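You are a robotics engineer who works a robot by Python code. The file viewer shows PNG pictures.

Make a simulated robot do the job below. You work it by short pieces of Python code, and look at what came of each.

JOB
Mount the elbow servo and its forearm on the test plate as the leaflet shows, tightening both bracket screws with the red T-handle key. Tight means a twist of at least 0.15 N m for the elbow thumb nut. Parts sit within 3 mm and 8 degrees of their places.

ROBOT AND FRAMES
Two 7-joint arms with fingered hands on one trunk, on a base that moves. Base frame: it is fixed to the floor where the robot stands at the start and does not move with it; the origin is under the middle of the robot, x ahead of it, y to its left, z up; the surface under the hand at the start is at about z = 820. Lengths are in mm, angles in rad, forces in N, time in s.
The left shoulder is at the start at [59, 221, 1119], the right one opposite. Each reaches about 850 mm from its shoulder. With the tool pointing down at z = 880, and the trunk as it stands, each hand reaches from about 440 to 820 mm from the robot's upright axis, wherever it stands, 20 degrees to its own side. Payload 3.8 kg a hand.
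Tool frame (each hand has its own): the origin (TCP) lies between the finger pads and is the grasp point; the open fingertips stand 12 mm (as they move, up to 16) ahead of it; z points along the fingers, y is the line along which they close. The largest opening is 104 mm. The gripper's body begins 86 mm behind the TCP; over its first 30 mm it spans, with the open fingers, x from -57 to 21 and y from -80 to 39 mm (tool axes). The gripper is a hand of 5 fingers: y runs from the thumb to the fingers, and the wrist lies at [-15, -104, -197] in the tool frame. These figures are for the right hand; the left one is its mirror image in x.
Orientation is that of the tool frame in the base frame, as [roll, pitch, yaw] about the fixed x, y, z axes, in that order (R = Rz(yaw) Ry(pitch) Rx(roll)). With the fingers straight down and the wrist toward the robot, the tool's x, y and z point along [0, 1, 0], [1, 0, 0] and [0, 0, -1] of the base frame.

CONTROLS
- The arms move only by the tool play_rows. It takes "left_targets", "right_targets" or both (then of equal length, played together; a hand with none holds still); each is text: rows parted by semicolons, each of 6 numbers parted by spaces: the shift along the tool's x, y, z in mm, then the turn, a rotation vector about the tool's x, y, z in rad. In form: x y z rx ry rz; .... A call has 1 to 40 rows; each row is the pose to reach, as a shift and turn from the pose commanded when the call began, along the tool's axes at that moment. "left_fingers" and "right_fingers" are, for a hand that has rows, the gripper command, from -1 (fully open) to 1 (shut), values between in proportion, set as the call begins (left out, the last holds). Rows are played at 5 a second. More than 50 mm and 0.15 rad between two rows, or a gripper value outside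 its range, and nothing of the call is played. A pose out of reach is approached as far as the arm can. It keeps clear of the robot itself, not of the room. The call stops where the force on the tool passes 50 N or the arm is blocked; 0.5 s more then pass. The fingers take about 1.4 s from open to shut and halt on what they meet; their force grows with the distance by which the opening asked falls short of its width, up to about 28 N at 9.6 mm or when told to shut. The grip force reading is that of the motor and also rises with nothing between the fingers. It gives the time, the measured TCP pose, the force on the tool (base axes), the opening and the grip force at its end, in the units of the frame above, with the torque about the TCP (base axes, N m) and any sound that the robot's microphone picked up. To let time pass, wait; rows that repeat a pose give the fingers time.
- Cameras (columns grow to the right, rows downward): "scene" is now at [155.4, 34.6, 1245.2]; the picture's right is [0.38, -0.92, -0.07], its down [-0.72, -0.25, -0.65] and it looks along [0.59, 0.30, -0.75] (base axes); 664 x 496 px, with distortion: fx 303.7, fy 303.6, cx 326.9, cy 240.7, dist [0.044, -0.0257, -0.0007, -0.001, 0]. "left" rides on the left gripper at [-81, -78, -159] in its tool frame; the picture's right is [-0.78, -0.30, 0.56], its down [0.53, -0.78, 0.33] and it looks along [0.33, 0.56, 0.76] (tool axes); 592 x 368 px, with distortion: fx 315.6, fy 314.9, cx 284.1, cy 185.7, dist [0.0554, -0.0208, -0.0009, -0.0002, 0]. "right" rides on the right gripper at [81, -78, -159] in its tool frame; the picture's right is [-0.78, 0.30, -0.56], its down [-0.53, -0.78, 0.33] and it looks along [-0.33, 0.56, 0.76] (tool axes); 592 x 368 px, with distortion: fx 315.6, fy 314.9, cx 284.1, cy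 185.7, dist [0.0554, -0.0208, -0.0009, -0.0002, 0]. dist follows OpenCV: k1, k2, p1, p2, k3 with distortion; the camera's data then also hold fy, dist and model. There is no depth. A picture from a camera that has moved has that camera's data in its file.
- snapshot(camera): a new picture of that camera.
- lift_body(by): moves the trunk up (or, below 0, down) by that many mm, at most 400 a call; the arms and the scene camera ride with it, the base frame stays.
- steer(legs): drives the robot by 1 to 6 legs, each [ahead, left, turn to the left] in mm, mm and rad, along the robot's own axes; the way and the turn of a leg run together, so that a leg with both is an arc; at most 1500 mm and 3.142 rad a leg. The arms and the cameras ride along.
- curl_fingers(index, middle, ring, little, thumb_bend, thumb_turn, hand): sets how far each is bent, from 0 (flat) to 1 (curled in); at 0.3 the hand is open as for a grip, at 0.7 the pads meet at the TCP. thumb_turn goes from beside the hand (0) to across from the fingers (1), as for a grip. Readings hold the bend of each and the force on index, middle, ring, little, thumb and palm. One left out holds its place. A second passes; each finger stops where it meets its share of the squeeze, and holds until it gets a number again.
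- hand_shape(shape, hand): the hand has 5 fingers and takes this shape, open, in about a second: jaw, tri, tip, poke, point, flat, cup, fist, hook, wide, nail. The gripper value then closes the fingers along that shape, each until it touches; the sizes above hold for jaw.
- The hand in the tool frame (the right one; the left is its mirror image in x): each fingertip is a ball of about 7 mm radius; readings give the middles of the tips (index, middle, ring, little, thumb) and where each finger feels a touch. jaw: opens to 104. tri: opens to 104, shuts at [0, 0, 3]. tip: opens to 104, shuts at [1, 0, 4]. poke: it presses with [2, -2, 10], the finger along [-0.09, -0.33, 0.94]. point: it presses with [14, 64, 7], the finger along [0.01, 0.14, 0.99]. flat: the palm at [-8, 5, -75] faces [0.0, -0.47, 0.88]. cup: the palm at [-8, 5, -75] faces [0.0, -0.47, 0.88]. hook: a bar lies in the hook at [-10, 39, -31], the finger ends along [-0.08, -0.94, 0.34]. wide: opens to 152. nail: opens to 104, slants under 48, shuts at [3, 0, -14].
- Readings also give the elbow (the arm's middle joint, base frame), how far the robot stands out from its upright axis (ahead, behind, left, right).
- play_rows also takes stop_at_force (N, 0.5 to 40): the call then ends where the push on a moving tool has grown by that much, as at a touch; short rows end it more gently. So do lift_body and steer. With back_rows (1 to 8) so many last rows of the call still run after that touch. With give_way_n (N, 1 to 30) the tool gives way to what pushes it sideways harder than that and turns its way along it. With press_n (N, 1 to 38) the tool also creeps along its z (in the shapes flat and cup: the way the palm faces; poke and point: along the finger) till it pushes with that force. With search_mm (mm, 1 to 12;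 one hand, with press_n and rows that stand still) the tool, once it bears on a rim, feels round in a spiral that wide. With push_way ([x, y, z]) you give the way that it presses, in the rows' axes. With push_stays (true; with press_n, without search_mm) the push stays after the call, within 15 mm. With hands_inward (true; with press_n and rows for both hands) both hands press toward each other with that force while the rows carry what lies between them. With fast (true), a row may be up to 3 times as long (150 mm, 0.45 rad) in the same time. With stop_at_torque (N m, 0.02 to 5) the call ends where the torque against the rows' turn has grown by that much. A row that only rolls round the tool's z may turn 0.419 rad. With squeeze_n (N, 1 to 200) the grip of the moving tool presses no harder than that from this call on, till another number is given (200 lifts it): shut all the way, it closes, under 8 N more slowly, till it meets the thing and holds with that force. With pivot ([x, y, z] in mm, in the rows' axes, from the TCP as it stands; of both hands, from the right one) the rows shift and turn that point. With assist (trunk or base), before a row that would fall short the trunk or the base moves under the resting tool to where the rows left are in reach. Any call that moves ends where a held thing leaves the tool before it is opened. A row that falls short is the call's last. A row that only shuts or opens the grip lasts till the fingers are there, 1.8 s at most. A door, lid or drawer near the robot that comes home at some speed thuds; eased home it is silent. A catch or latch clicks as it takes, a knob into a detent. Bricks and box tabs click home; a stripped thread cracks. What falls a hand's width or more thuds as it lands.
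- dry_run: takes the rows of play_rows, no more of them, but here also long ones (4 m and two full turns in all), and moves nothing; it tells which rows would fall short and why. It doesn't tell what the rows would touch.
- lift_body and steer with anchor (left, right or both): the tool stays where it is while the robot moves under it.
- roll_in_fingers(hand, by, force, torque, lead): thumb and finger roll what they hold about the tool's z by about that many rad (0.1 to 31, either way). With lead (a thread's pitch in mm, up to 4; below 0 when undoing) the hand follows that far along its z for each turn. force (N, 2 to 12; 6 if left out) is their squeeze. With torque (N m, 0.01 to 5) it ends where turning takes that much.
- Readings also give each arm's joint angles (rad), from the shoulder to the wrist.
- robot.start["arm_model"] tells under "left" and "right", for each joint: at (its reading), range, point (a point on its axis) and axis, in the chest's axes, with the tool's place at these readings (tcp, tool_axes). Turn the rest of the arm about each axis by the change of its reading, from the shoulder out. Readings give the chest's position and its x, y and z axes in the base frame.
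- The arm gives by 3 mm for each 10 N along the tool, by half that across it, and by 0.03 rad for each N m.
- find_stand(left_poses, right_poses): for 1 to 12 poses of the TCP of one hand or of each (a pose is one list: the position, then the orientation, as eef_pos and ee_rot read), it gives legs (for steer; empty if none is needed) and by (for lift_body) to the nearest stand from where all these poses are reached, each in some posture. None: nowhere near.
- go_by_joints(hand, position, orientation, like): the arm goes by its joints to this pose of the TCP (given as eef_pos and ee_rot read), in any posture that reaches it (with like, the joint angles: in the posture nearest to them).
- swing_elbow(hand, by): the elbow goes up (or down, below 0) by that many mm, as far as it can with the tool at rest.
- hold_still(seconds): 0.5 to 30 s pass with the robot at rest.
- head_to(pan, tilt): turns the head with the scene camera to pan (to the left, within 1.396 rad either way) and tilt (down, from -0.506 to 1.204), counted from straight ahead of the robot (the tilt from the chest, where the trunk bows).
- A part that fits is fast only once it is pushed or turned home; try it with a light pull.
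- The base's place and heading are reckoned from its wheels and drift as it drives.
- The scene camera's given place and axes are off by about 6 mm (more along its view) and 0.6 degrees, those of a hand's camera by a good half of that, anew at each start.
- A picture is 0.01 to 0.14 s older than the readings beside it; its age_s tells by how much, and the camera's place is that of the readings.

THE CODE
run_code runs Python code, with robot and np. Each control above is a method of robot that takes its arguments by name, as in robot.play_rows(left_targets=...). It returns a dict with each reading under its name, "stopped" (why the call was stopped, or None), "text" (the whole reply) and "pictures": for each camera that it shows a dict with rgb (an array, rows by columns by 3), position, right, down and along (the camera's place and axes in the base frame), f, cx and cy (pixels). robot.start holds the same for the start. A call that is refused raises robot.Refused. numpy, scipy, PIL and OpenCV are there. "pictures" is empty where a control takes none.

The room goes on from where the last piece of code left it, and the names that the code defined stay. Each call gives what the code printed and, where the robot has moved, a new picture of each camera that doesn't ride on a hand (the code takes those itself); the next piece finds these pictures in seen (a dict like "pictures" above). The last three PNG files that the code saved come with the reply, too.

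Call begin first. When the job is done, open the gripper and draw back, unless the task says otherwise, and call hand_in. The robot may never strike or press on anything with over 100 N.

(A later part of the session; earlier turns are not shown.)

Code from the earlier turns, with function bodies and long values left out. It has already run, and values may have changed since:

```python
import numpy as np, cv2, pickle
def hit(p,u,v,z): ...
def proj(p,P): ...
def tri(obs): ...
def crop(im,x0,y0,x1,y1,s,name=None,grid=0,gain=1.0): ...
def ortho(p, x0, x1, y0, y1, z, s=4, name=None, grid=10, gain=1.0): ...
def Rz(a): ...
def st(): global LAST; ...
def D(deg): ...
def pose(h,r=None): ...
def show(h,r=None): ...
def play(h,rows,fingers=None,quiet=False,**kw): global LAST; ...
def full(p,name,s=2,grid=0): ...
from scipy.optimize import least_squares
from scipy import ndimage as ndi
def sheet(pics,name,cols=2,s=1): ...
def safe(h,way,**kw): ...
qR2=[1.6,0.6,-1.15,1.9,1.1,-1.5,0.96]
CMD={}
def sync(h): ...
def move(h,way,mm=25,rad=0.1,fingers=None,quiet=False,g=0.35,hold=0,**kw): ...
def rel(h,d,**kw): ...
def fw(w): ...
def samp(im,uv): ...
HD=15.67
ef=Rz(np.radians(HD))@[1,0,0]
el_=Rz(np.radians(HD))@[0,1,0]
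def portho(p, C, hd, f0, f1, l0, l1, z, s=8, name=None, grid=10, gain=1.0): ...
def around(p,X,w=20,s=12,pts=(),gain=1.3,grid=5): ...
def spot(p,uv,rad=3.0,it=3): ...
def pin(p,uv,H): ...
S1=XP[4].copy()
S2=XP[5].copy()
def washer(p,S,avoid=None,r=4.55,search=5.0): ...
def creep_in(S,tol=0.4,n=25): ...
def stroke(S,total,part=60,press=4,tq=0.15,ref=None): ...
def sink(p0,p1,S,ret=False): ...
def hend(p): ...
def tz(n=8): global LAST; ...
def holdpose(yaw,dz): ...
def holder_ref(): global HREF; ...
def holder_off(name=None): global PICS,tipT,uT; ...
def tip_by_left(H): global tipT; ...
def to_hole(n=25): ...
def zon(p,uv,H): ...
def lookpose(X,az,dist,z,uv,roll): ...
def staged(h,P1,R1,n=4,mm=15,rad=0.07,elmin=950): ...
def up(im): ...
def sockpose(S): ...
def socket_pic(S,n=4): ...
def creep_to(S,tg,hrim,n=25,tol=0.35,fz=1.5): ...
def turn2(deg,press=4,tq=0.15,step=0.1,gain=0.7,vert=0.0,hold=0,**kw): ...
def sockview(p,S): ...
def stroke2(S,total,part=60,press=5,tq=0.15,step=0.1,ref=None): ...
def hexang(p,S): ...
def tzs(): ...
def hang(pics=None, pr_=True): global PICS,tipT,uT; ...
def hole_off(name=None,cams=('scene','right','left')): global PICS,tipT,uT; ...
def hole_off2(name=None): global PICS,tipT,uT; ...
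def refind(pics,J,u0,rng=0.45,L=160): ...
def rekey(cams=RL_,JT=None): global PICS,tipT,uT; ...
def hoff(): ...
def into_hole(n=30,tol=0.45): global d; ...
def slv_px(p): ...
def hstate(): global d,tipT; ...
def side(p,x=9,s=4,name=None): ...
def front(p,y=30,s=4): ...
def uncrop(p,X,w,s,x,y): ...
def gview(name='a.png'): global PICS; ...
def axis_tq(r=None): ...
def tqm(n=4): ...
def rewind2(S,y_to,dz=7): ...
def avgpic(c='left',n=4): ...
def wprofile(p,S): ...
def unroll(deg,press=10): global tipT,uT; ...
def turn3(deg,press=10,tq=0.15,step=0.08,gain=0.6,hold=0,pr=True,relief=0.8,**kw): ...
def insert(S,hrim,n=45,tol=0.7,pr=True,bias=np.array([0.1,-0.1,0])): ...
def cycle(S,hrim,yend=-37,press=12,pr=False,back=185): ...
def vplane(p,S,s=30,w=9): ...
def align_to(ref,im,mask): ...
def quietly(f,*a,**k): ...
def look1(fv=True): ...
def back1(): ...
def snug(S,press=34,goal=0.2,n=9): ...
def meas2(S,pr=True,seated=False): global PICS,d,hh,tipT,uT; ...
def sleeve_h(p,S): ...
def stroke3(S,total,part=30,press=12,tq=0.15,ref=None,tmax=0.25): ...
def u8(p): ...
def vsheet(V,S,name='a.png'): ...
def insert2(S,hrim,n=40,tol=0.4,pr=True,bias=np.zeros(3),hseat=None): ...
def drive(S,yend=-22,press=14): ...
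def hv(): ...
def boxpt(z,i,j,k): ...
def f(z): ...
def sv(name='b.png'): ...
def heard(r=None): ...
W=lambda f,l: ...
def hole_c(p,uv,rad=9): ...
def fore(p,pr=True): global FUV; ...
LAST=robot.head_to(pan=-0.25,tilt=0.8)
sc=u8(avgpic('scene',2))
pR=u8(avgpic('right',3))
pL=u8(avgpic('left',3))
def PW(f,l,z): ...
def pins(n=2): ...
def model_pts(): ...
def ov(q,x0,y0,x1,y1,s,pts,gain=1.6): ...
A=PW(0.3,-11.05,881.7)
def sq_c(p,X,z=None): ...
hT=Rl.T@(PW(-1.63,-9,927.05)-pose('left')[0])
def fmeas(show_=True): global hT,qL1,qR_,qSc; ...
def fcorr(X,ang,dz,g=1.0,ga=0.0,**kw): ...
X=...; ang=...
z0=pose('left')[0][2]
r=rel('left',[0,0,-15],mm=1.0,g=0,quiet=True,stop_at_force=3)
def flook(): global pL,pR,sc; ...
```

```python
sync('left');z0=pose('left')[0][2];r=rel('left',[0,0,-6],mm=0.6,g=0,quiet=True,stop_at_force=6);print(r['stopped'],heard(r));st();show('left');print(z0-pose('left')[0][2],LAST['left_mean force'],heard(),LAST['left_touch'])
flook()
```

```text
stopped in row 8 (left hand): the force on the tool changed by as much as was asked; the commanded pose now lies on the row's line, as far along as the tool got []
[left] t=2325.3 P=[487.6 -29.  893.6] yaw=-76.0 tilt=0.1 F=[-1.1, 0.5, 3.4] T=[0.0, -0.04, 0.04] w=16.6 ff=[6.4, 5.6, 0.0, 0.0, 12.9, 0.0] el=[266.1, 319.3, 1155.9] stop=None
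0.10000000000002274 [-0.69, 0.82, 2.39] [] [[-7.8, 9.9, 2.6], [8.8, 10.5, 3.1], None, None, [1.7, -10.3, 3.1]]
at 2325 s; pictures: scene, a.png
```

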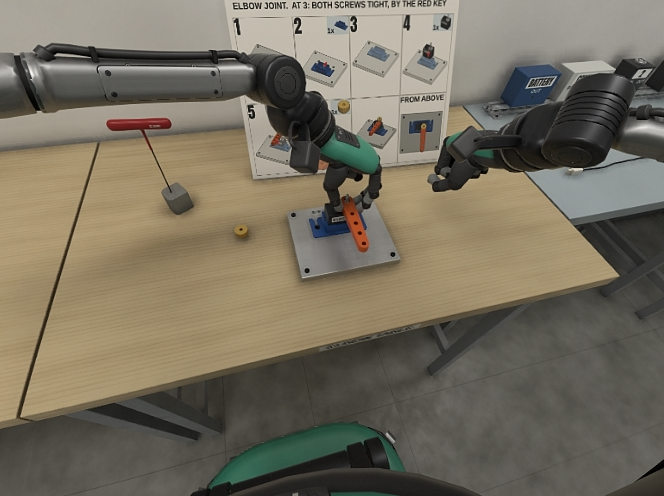

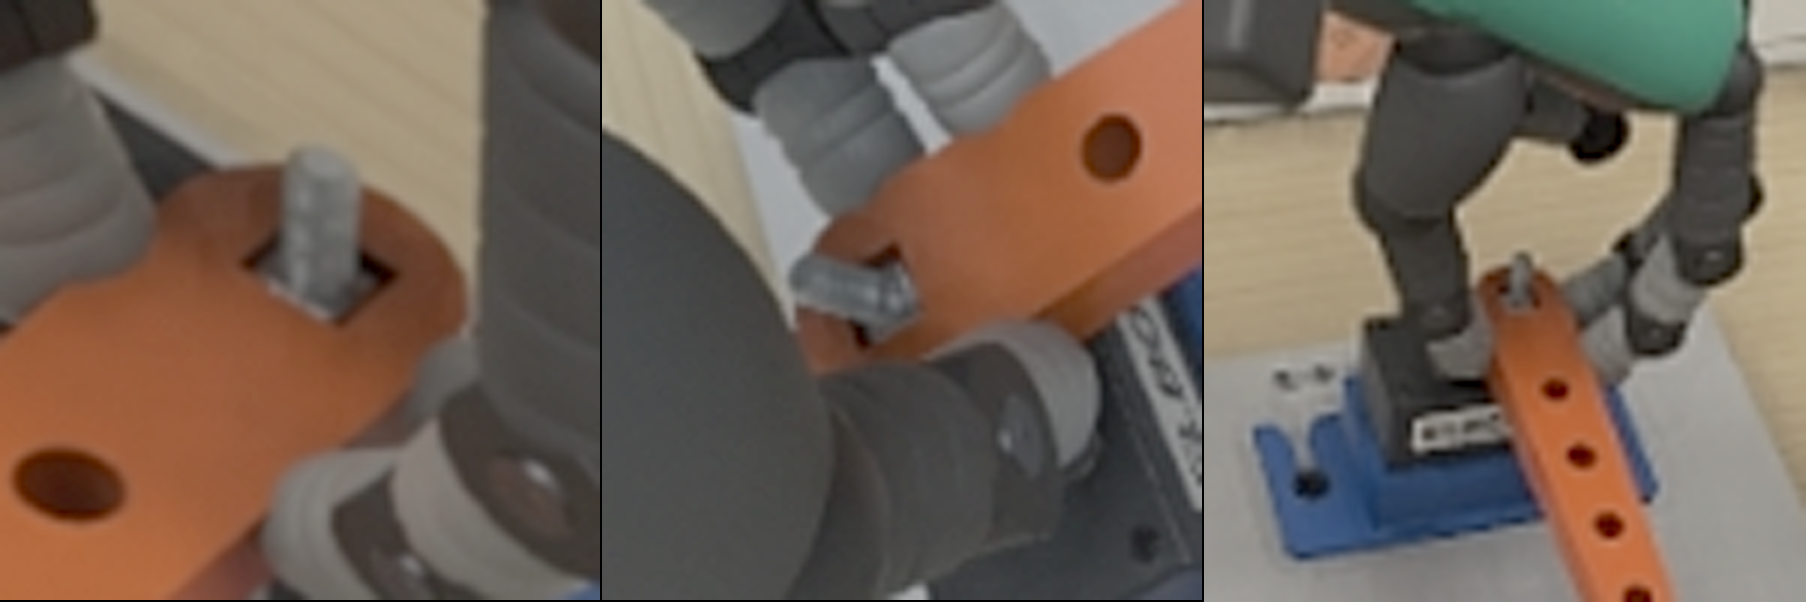

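```python
sync('left');rel('left',[0,0,1.0],mm=1,g=0,quiet=True);play('left',[np.zeros(6)]*3,fw(27),True);print(heard());play('left',[np.zeros(6)]*3,fw(48),True);show('left');print(heard())
rel('left',[0,0,35],mm=5,quiet=True,stop_at_force=3);st();show('left');flook()
qR_=pin(pR,washer(pR,S2)[0],S2);qL1=pin(pL,washer(pL,S1)[0],S1);qSc=pin(sc,washer(sc,S1)[0],S1)
for s_ in (30,50,70,90):
    X=np.r_[(A-s_*ef)[:2],892];ob=[]
    for q,rad in ((qR_,14),(qL1,9),(qSc,5)):
        uv=proj(q,X)[0]
        if rad<uv[0]<q['rgb'].shape[1]-rad-1 and rad<uv[1]<q['rgb'].shape[0]-rad-1: ob.append((q,*hole_c(q,uv,rad)))
    X,e=tri(ob);print(s_,((X-A)@np.array([ef,el_]).T).round(2),X[2].round(2),e)
```

```text
[]
[left] t=2328.6 P=[487.8 -29.7 893.9] yaw=-76.0 tilt=0.1 F=[0.2, 0.3, -0.1] T=[0.0, 0.01, 0.04] w=47.6 ff=[0.0, 0.0, 0.1, 0.0, 0.0, 0.0] el=[266.1, 319.3, 1155.9] stop=None
[]
[left] t=2330.9 P=[488.6 -27.9 928.9] yaw=-76.0 tilt=0.1 F=[0.4, -0.6, -0.3] T=[0.01, 0.0, -0.01] w=47.6 ff=[0.0, 0.0, 0.0, 0.0, 0.1, 0.0] el=[263.4, 324.3, 1173.7] stop=None
30 [-30.57  -0.33] 892.28 [0.12, 0.12]
50 [-50.19  -0.7 ] 890.05 [0.14, 0.14]
70 [-70.2   -0.66] 888.69 [0.15, 0.15]
90 [-90.13   0.69] 892.61 [0.61, 0.61]
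at 2331 s; pictures: scene, a.png
```

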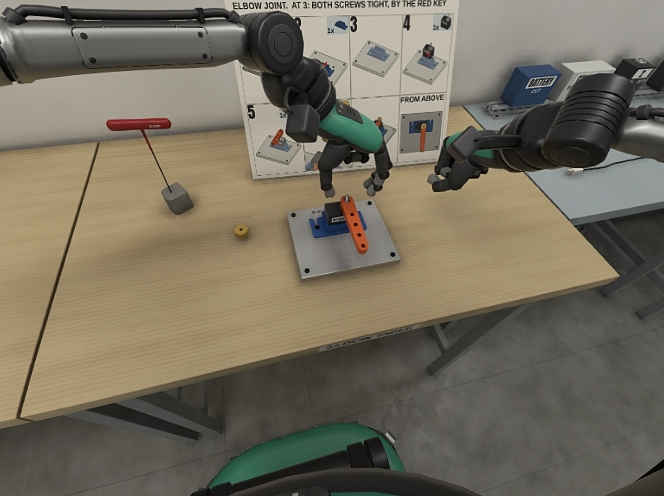

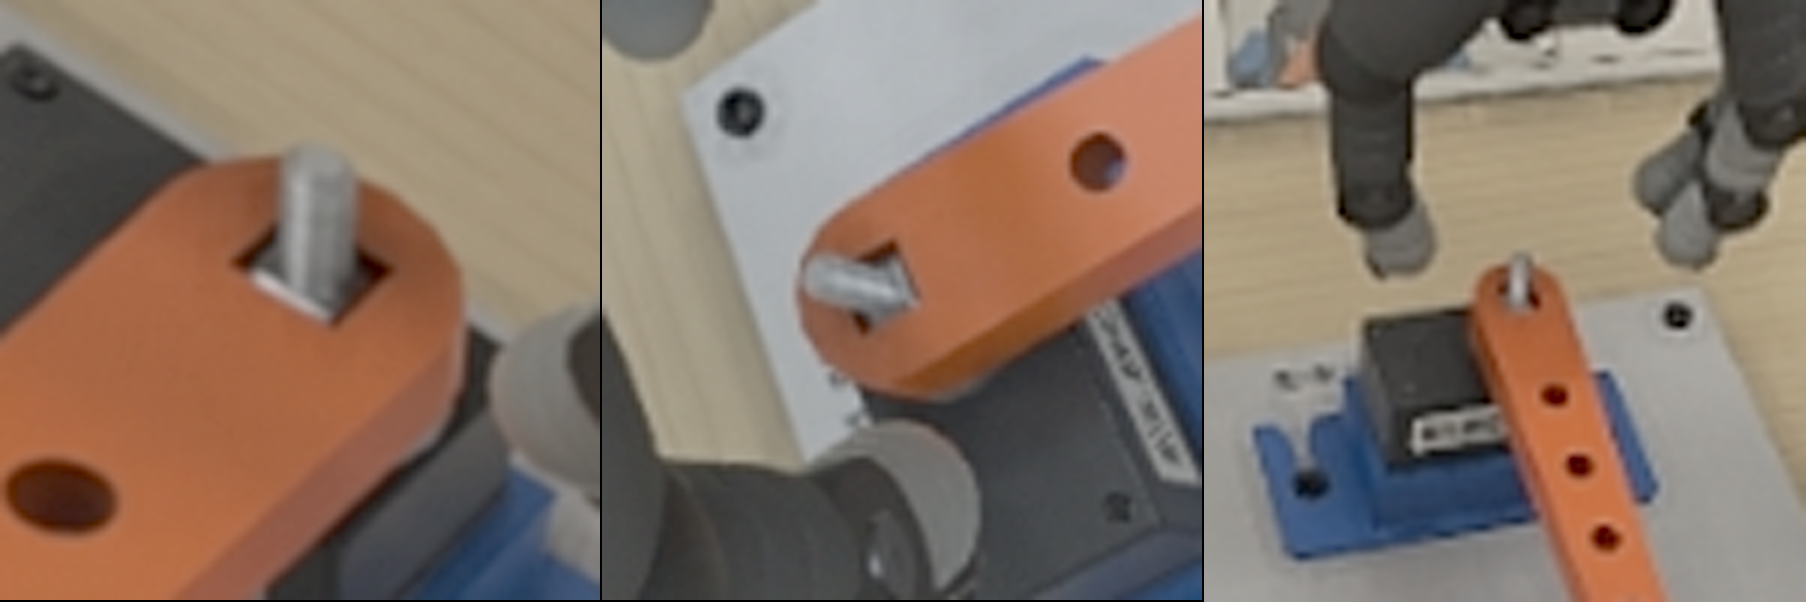

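```python
X=np.r_[A[:2],892.5]
sheet([portho(q,A,HD,-14,14,-14,14,892.8,s=22,gain=1.6,grid=2) for q in (qR_,qL1,qSc)],'a.png',3)
# side profile: vertical plane through the forearm's right and left side faces
def vside(q,l,f0=-40,f1=20,z0=868,z1=900,s=15,slope=0):
    fs=np.arange(f0,f1,1/s);zs=np.arange(z1,z0,-1/s);Fg,Zg=np.meshgrid(fs,zs);Pn=A[None,None]*[1,1,0]+Fg[...,None]*ef+(l+slope*Fg)[...,None]*el_+Zg[...,None]*np.array([0,0,1.])
    uv=proj(q,Pn.reshape(-1,3)).reshape(*Fg.shape,2).astype(np.float32);im=cv2.remap(q['rgb'],uv[...,0],uv[...,1],cv2.INTER_CUBIC);im=(255*(im/255.)**(1/1.7)).astype(np.uint8)
    for z in range(z0+2,z1,2): 
        im[int((z1-z)*s),::12]=(255,0,255);cv2.putText(im,str(z),(2,int((z1-z)*s)+4),0,0.4,(255,0,255),1)
    for f in range(f0+10,f1,10): cv2.putText(im,str(f),(int((f-f0)*s)-8,12),0,0.4,(255,0,255),1)
    return im
sheet([vside(qR_,-11,slope=-1/30),vside(qL1,11,slope=1/30)],'b.png',2)
```

```text
at 2331 s; pictures: a.png, b.png
```

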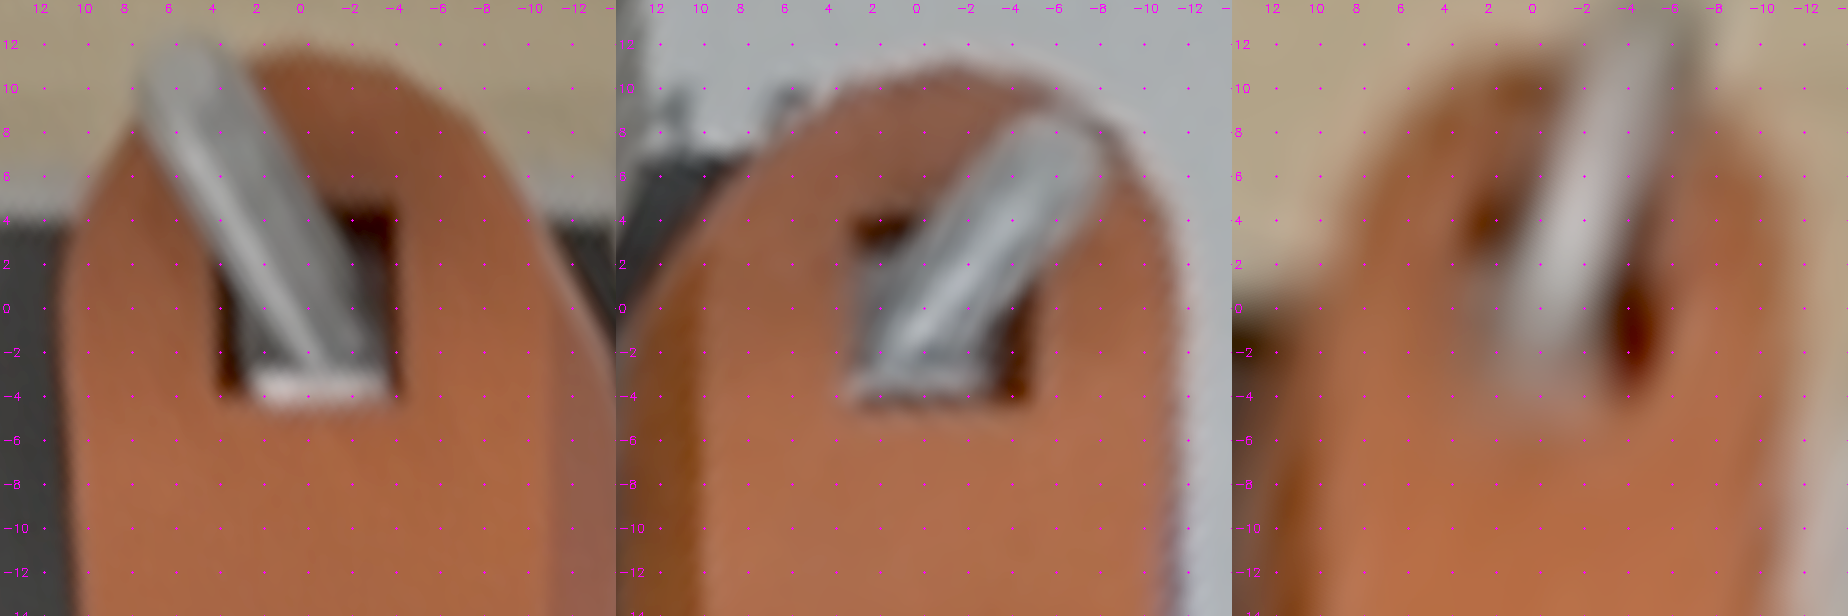

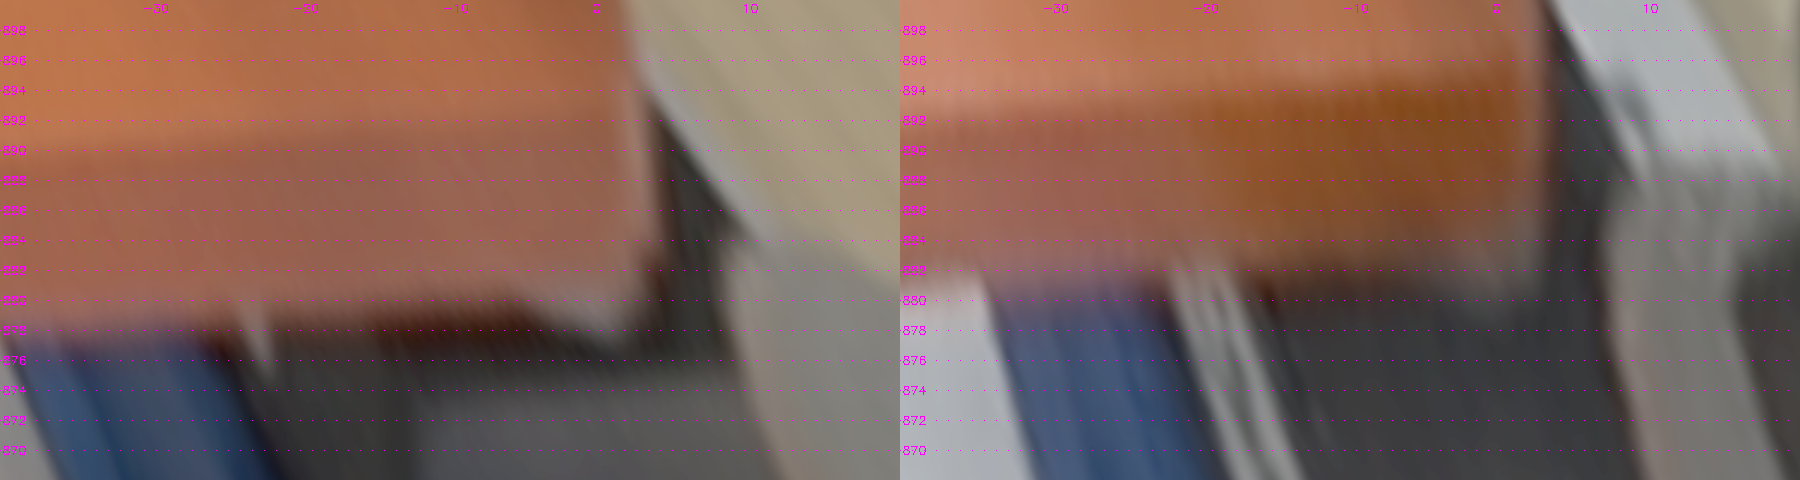

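```python
rel('left',[0,0,15],mm=8,quiet=True)
print(staged('left',np.array([473.5,156,900.]),D(-40),n=2,mm=15,rad=0.07,elmin=950))
LAST=robot.hand_shape(shape='tip',hand='left');sync('left');st();pA=u8(avgpic('left',2))
safe('left',[((473.5,156,862),D(-40))],mm=8,quiet=True,fingers=fw(42),hold=2,stop_at_force=3);st();show('left');print(LAST['left_fingertips'])
pB=u8(avgpic('left',2));sc=u8(avgpic('scene',2));full(pB,'b.png')
sheet([ortho(p,453,494,136,177,831,s=14,gain=1.2,grid=5) for p in (pA,pB,sc)],'a.png',3)
```

```text
[480.2, 63.9, 921.2] el [223.4, 395.7, 1200.3] [1.943, 0.447, -1.915, 1.702, 1.84, -0.667, -0.14] None
   [472.7, 156.8, 900.3] el [171.5, 443.0, 1210.5] [2.021, 0.668, -2.084, 1.871, 1.564, -0.567, 0.253] None
True
[left] t=2345.2 P=[472.8 155.3 862. ] yaw=-40.2 tilt=0.2 F=[-0.3, 0.4, 0.2] T=[0.01, -0.03, 0.0] w=42.9 ff=[0.1, 0.0, 0.0, 0.0, 0.0, 0.0] el=[186.9, 435.8, 1201.4] stop=None
[[0.3, 28.0, 4.0], [8.7, -4.7, -47.4], [25.8, -6.7, -54.9], [35.7, -7.6, -62.0], [-0.1, -28.9, 4.1]]
at 2345 s; pictures: scene, b.png, a.png
```

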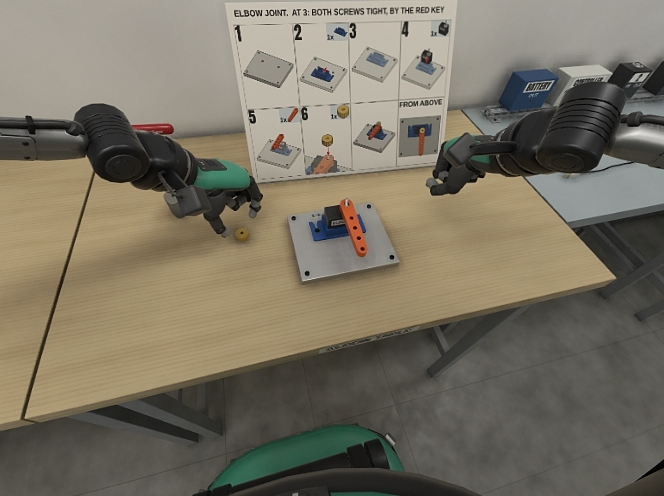

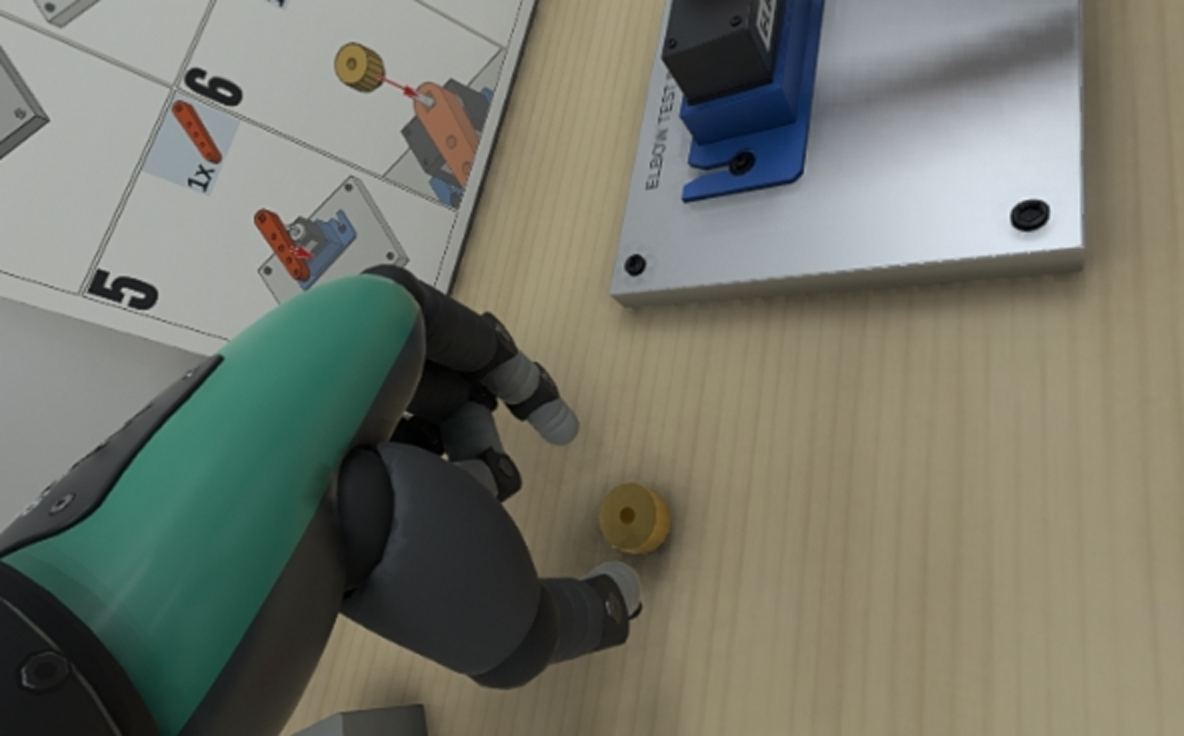

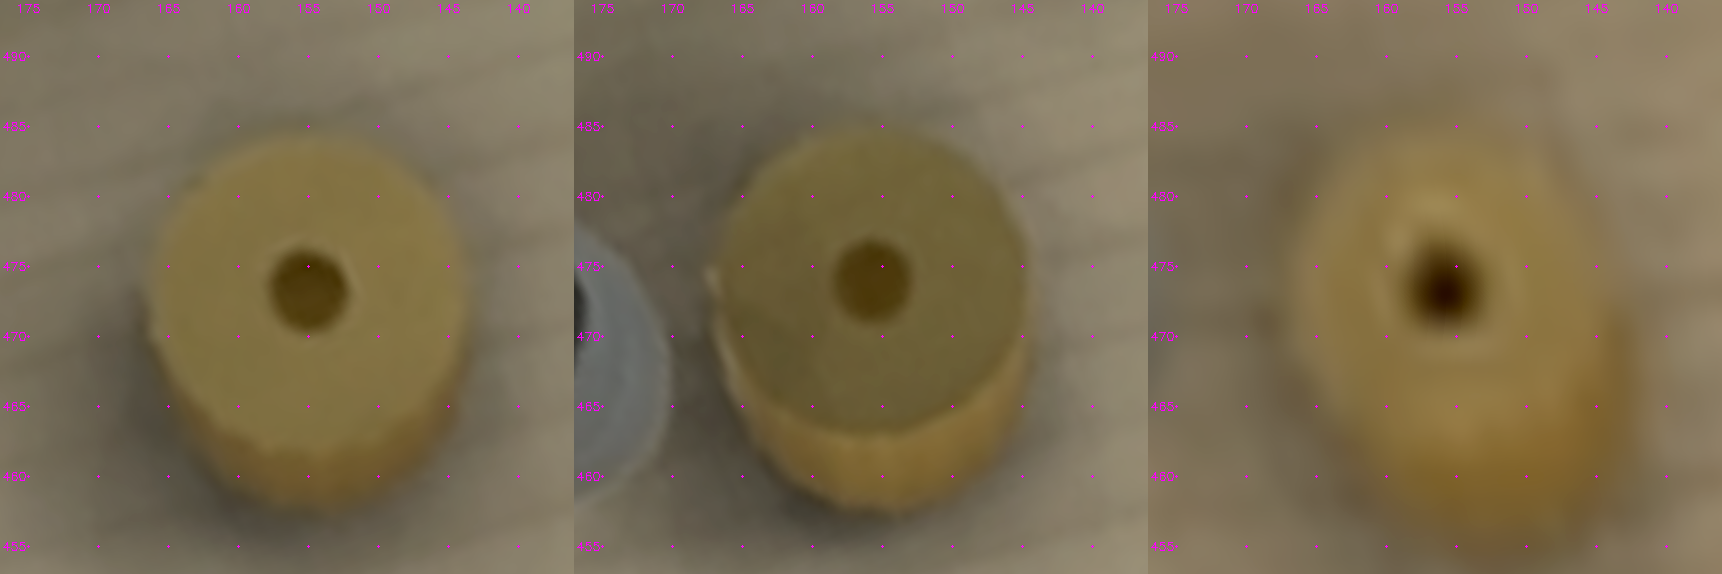

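```python
P,R=pose('left');rel('left',np.r_[(np.array([473.9,155.7])-P[:2]),-20],mm=4,quiet=True,stop_at_force=2.5,fingers=fw(34));st();show('left')
pB=u8(avgpic('left',2));N0=hit(pB,*spot(pB,proj(pB,[473.9,155.7,831])[0],rad=6),831);P,R=pose('left');print(N0,R.T@(N0-P))
rel('left',np.r_[(N0-P)[:2]*0.7,-13],mm=1.2,quiet=True,stop_at_force=2);st();show('left');print(LAST['left_mean force'],LAST['left_fingertips'])
pB=u8(avgpic('left',2));N0=hit(pB,*spot(pB,proj(pB,[473.9,155.7,831])[0],rad=6),831);P,R=pose('left');print(N0,R.T@(N0-P))
crop(pB,240,190,340,300,8,'a.png',grid=5,gain=1.4)
```

```text
[left] t=2347.3 P=[475.6 155.8 842.2] yaw=-40.2 tilt=0.3 F=[0.0, 0.2, -0.3] T=[0.0, 0.01, 0.0] w=32.1 ff=[0.1, 0.0, 0.1, 0.0, 0.1, 0.0] el=[189.6, 435.2, 1192.9] stop=None
[474.483 156.589 831.   ] [-0.128 -1.299 11.207]
[left] t=2350.6 P=[474.4 155.9 831.4] yaw=-40.2 tilt=0.2 F=[-1.4, -1.0, 0.8] T=[-0.02, -0.02, 0.0] w=32.1 ff=[1.1, 0.0, 0.1, 0.1, 0.0, 0.0] el=[191.1, 434.0, 1184.4] stop=None
[-0.21, -0.82, 1.22] [[-0.7, 23.9, 4.0], [8.7, -4.7, -47.4], [25.8, -6.7, -54.9], [35.7, -7.6, -62.0], [-0.3, -25.1, 3.3]]
[474.531 155.49  831.   ] [-0.23   0.366  0.398]
at 2351 s; pictures: scene, a.png
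```

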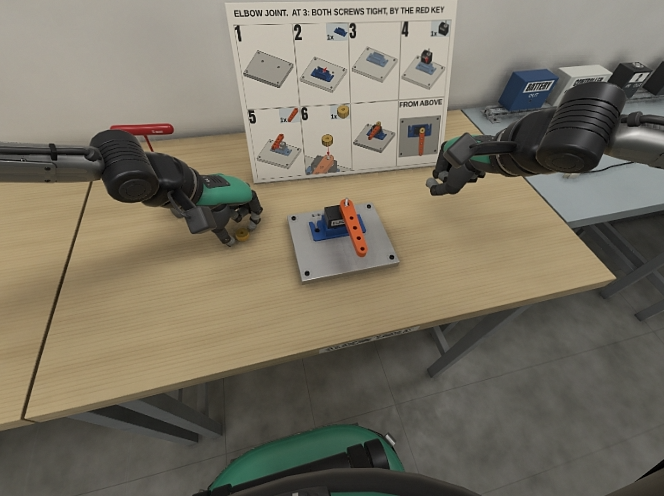

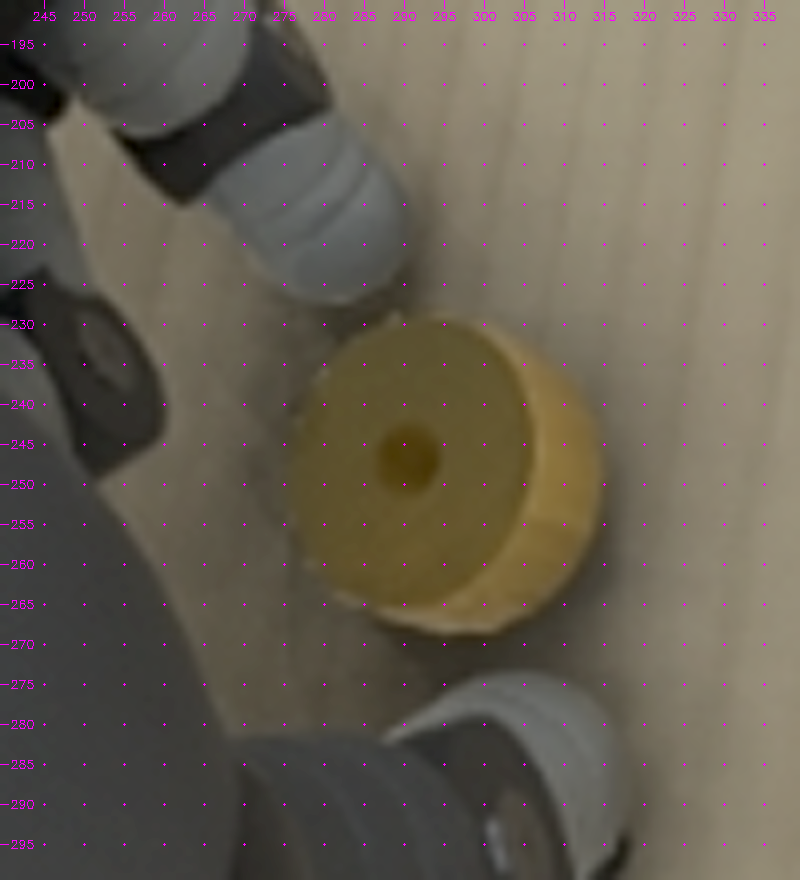

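```python
sync('left');rel('left',[0,0,0.7],mm=1,quiet=True,g=0)
play('left',[np.zeros(6)]*4,1.0,True,squeeze_n=7);st();show('left');print(LAST['left_touch'],LAST['left_fingertips'])
pB=u8(avgpic('left',2))
rel('left',[0,0,12],mm=2,quiet=True);st();show('left');print(LAST['left_touch'],LAST['left_mean force'])
pC=u8(avgpic('left',2));sheet([crop(p,240,190,340,300,8,grid=5,gain=1.4) for p in (pB,pC)],'a.png',2)
```

```text
[left] t=2353.3 P=[473.8 156.2 833.2] yaw=-40.2 tilt=0.3 F=[0.6, -0.2, 0.8] T=[-0.01, 0.0, -0.05] w=17.8 ff=[6.4, 0.0, 0.0, 0.1, 6.2, 0.0] el=[191.1, 434.0, 1184.4] stop=None
[[-1.6, 9.7, 4.7], None, None, None, [-1.9, -11.9, 3.3]] [[-0.8, 15.2, 4.0], [8.4, -2.2, -58.9], [24.5, -4.2, -65.0], [37.5, -4.7, -71.8], [0.5, -17.4, 4.3]]
[left] t=2355.3 P=[474.9 156.6 845.4] yaw=-40.2 tilt=0.3 F=[-0.7, -0.5, 0.1] T=[0.0, 0.03, -0.01] w=17.8 ff=[6.4, 0.0, 0.0, 0.1, 6.0, 0.1] el=[190.3, 435.0, 1188.5] stop=None
[[-1.1, 10.3, 4.1], None, None, None, [-1.4, -11.4, 3.6]] [0.04, -0.1, -0.85]
at 2355 s; pictures: scene, a.png
```

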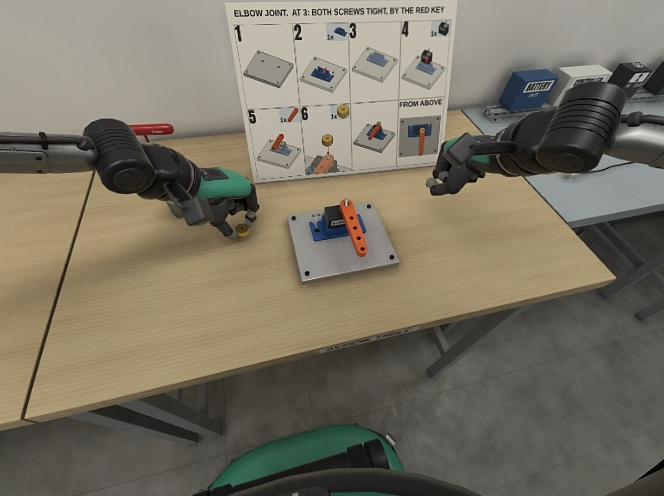

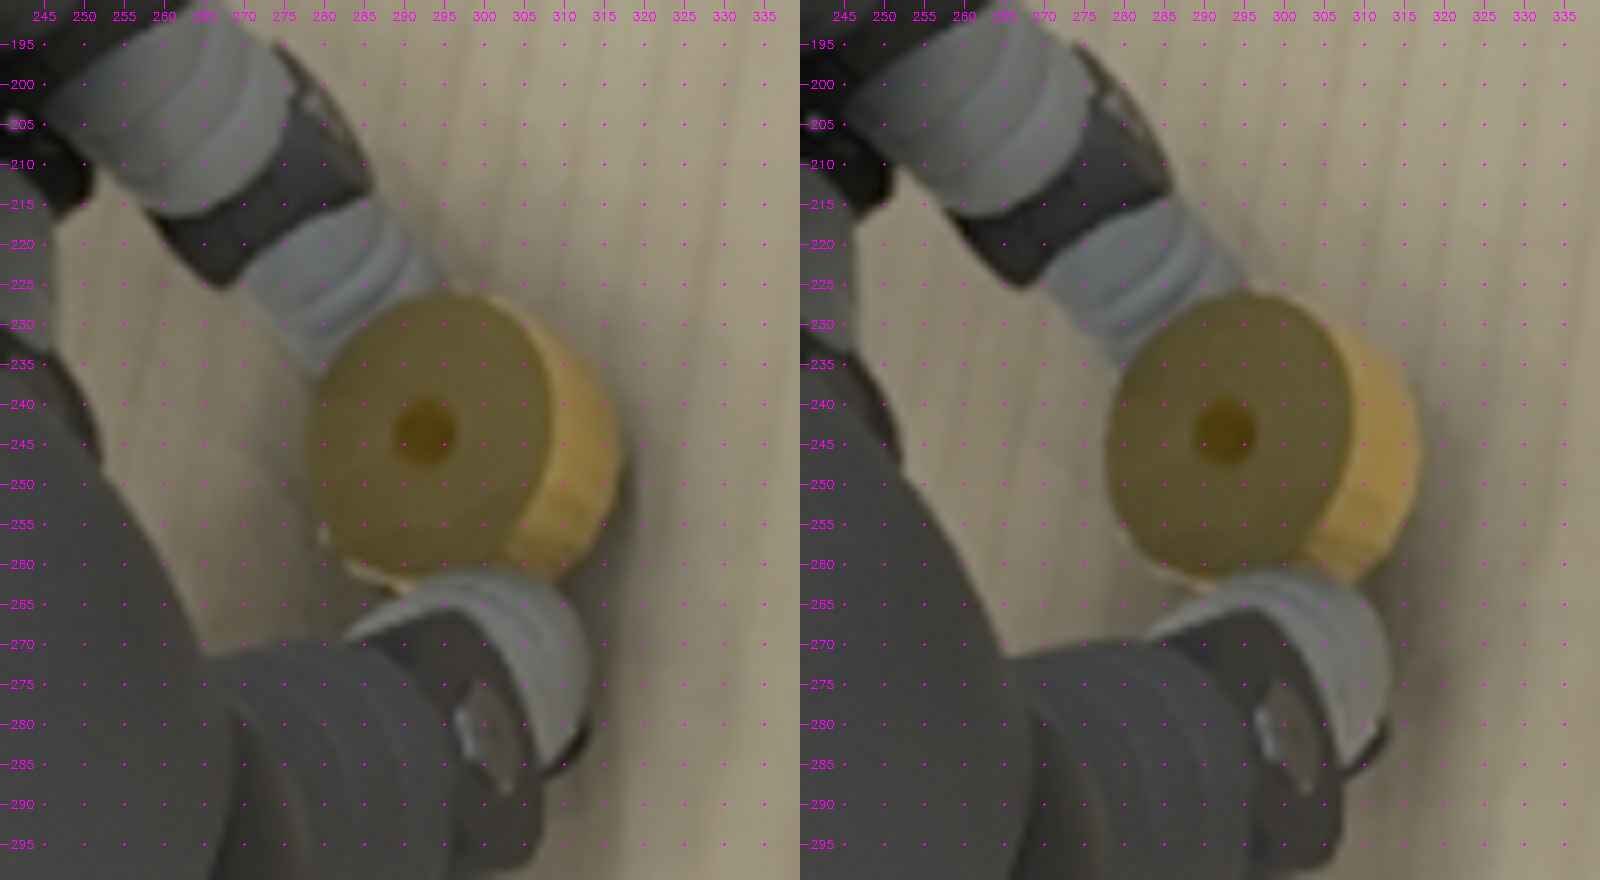

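```python
P,R=pose('left');NUV=spot(pC,(292.6,243.6),rad=6);nT=R.T@(hit(pC,*NUV,P[2]-2.2)-P);print(NUV,nT)
safe('left',[((474,130,900),D(-45))],mm=8,rad=0.05,quiet=True);pC=u8(avgpic('left',1));print(spot(pC,NUV,rad=6))
RG=D(-72);T=A-RG@nT;T[2]=928
print(staged('left',np.array([486,50,928.]),D(-60),n=1,mm=9,rad=0.05,elmin=950))
print(staged('left',T,RG,n=1,mm=8,rad=0.05,elmin=950));st();show('left')
pR=u8(avgpic('right',2));pL=u8(avgpic('left',2));sc=u8(avgpic('scene',2));X=np.r_[A[:2],912];print(spot(pL,NUV,rad=6))
sheet([around(pR,X,50,6,gain=1.6,grid=10),around(pL,X,50,6,gain=1.6,grid=10),around(sc,X,43,7,gain=1.4,grid=10)],'a.png',3)
```

```text
[292.844 243.794] [-4.482  0.664  2.192]
[293.528 243.304]
   [485.8, 50.2, 929.0] el [230.0, 384.0, 1199.1] [1.88, 0.403, -1.869, 1.639, 1.838, -0.695, -0.188] None
True
   [501.1, -23.2, 928.5] el [262.9, 320.6, 1174.5] [1.745, 0.161, -1.744, 1.36, 1.93, -0.82, -0.471] None
True
[left] t=2365.2 P=[500.7 -22.4 929. ] yaw=-72.2 tilt=0.3 F=[-0.2, 0.9, -0.3] T=[0.01, 0.0, 0.03] w=16.3 ff=[5.9, 0.0, 0.1, 0.0, 5.6, 0.1] el=[264.0, 322.8, 1173.6] stop=None
[293.482 244.071]
at 2365 s; pictures: scene, a.png
```

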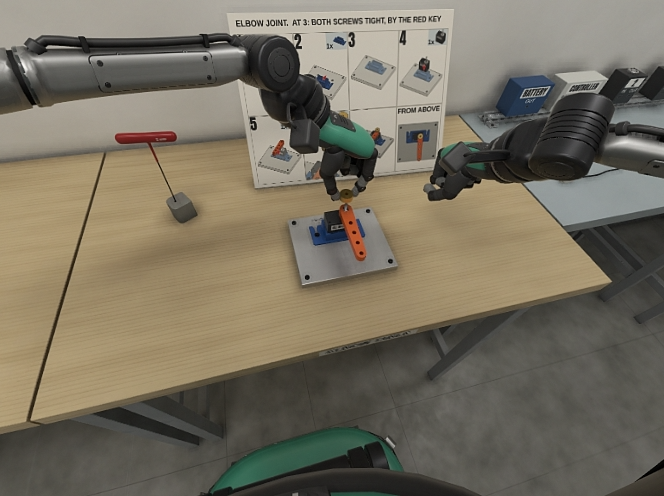

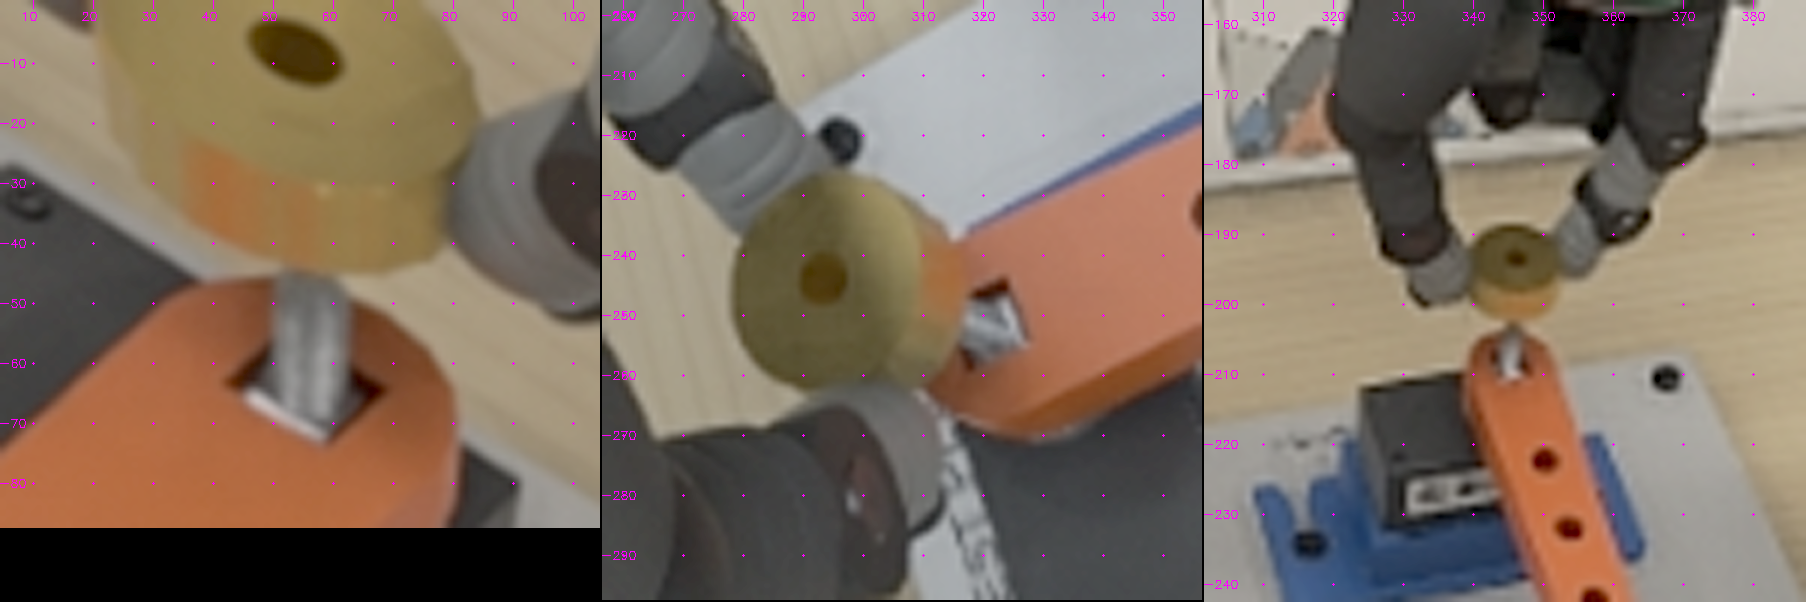

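```python
A0=np.r_[A[:2],892.8]
ST,e=tri([(qR_,*proj(qR_,A0+9.9*ef+5.3*el_)[0]),(qL1,*proj(qL1,A0+6.5*ef-6.0*el_)[0])]);print(ST,((ST-A)@np.array([ef,el_]).T),e)
def disc_c(p,X,r=2.9,w=5.5):
    im=portho(p,np.r_[X[:2],0],HD,-w,w,-w,w,X[2],s=12,gain=1.0,grid=0).astype(float);g=ndi.gaussian_filter(im.mean(2),2);c=np.array([w*12-0.5]*2)
    for it in range(4):
        a=np.radians(np.arange(0,360,6));rr=np.arange(r*12*0.45,r*12*1.6,0.5);v=samp(g,np.stack([c[0]+rr[None]*np.cos(a)[:,None],c[1]+rr[None]*np.sin(a)[:,None]],-1))
        e=rr[np.argmax(np.abs(np.gradient(v,axis=1)),axis=1)];pts=c+np.c_[e*np.cos(a),e*np.sin(a)]
        s=least_squares(lambda z:np.linalg.norm(pts-z[:2],axis=1)-z[2],np.r_[c,r*12],loss='cauchy',f_scale=2);c=s.x[:2]
    Y=X+ef*(w-(c[1]+0.5)/12)+el_*(w-(c[0]+0.5)/12);v=(255*(im/255)**0.6).astype(np.uint8).copy();cv2.circle(v,(int(round(c[0])),int(round(c[1]))),int(s.x[2]),(0,255,0),1)
    return proj(p,Y)[0],round(s.x[2]/6,2),v
def nmeas(name='a.png'):
    global nT,qR2,qL2,qS2_
    st();P,R=pose('left');pR=u8(avgpic('right',2));pL=u8(avgpic('left',2));pS=u8(avgpic('scene',2))
    qR2=pin(pR,washer(pR,S2)[0],S2);qL2=pin(pL,washer(pL,S1)[0],S1);qS2_=pin(pS,washer(pS,S1)[0],S1);X=P+R@nT
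    for it in range(3):
        a=disc_c(qR2,X);b=disc_c(qL2,X);X,e=tri([(qR2,*a[0]),(qL2,*b[0])])
    nT=R.T@(X-P);dd=X-ST
    print(f"t={LAST['time_s']} off f={dd@ef:.2f} l={dd@el_:.2f} top={X[2]:.1f} e={e} dia {a[1]} {b[1]} nT={nT.round(1)} F={LAST['left_mean force']} ff={LAST['left_finger forces'][0],LAST['left_finger forces'][4]}")
    if name: sheet([portho(q,np.r_[X[:2],0],HD,-22,14,-18,18,X[2],s=12,gain=1.5,grid=0) for q in (qR2,qL2)]+[cv2.resize(a[2],(432,432)),cv2.resize(b[2],(432,432))],name,4)
    return X
X=nmeas()
```

```text
[497.394 -25.183 906.063] [ 0.029 -0.262] [0.0, 0.0]
t=2365.7 off f=-0.26 l=1.26 top=926.1 e=[1.12, 1.12] dia 4.79 5.66 nT=[-4.3  0.5  3. ] F=[-0.02, -0.23, -0.4] ff=(6.0, 5.6)
at 2366 s; pictures: scene, a.png
```

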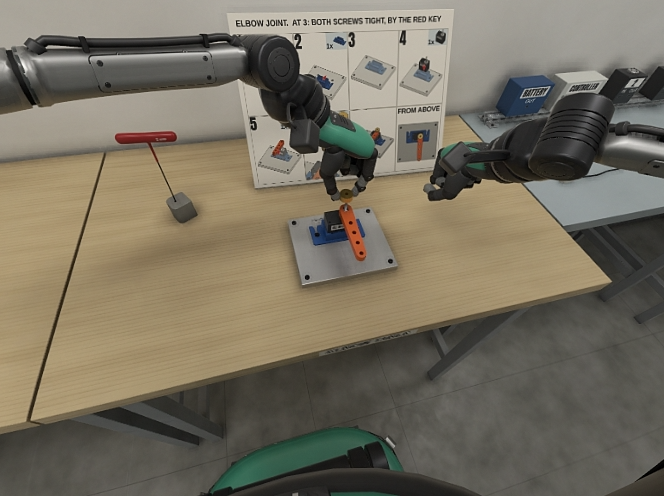

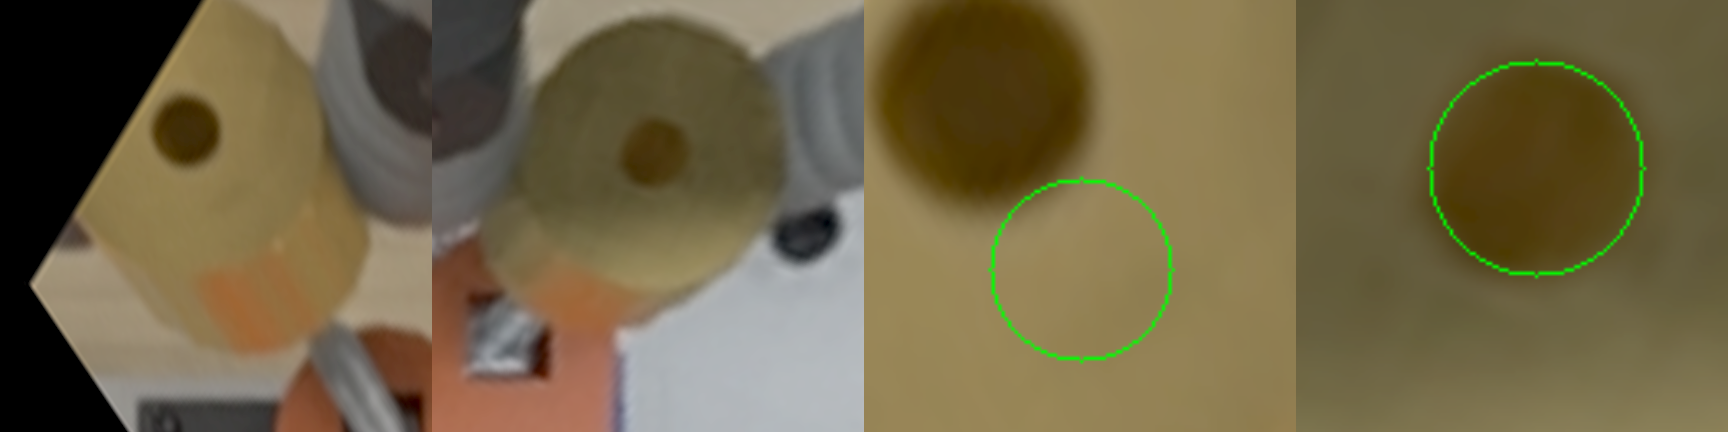

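```python
def disc_c(p,X,r=2.9,w=7):
    im=portho(p,np.r_[X[:2],0],HD,-w,w,-w,w,X[2],s=12,gain=1.0,grid=0).astype(float);g=ndi.gaussian_filter(im.mean(2),2)
    gb=np.where(im.sum(2)==0,np.median(im[...,2]),im[...,2]);G=ndi.gaussian_filter(gb,14)[25:-25,25:-25];c=np.array(np.unravel_index(np.argmin(G),G.shape)[::-1],float)+25
    for it in range(4):
        a=np.radians(np.arange(0,360,6));rr=np.arange(r*12*0.45,r*12*1.6,0.5);v=samp(g,np.stack([c[0]+rr[None]*np.cos(a)[:,None],c[1]+rr[None]*np.sin(a)[:,None]],-1))
        e=rr[np.argmax(np.gradient(v,axis=1),axis=1)];pts=c+np.c_[e*np.cos(a),e*np.sin(a)]
        s=least_squares(lambda z:np.linalg.norm(pts-z[:2],axis=1)-z[2],np.r_[c,r*12],loss='cauchy',f_scale=2);c=s.x[:2]
    Y=X+ef*(w-(c[1]+0.5)/12)+el_*(w-(c[0]+0.5)/12);v=(255*(im/255)**0.6).astype(np.uint8).copy();cv2.circle(v,(int(round(c[0])),int(round(c[1]))),int(s.x[2]),(0,255,0),1)
    return proj(p,Y)[0],round(s.x[2]/6,2),v
X=nmeas()
```

```text
t=2366.2 off f=-0.45 l=2.07 top=929.4 e=[0.3, 0.3] dia 5.68 5.53 nT=[-4.4 -0.3 -0.3] F=[0.09, -0.12, -0.62] ff=(5.9, 5.6)
at 2366 s; pictures: scene, a.png
```

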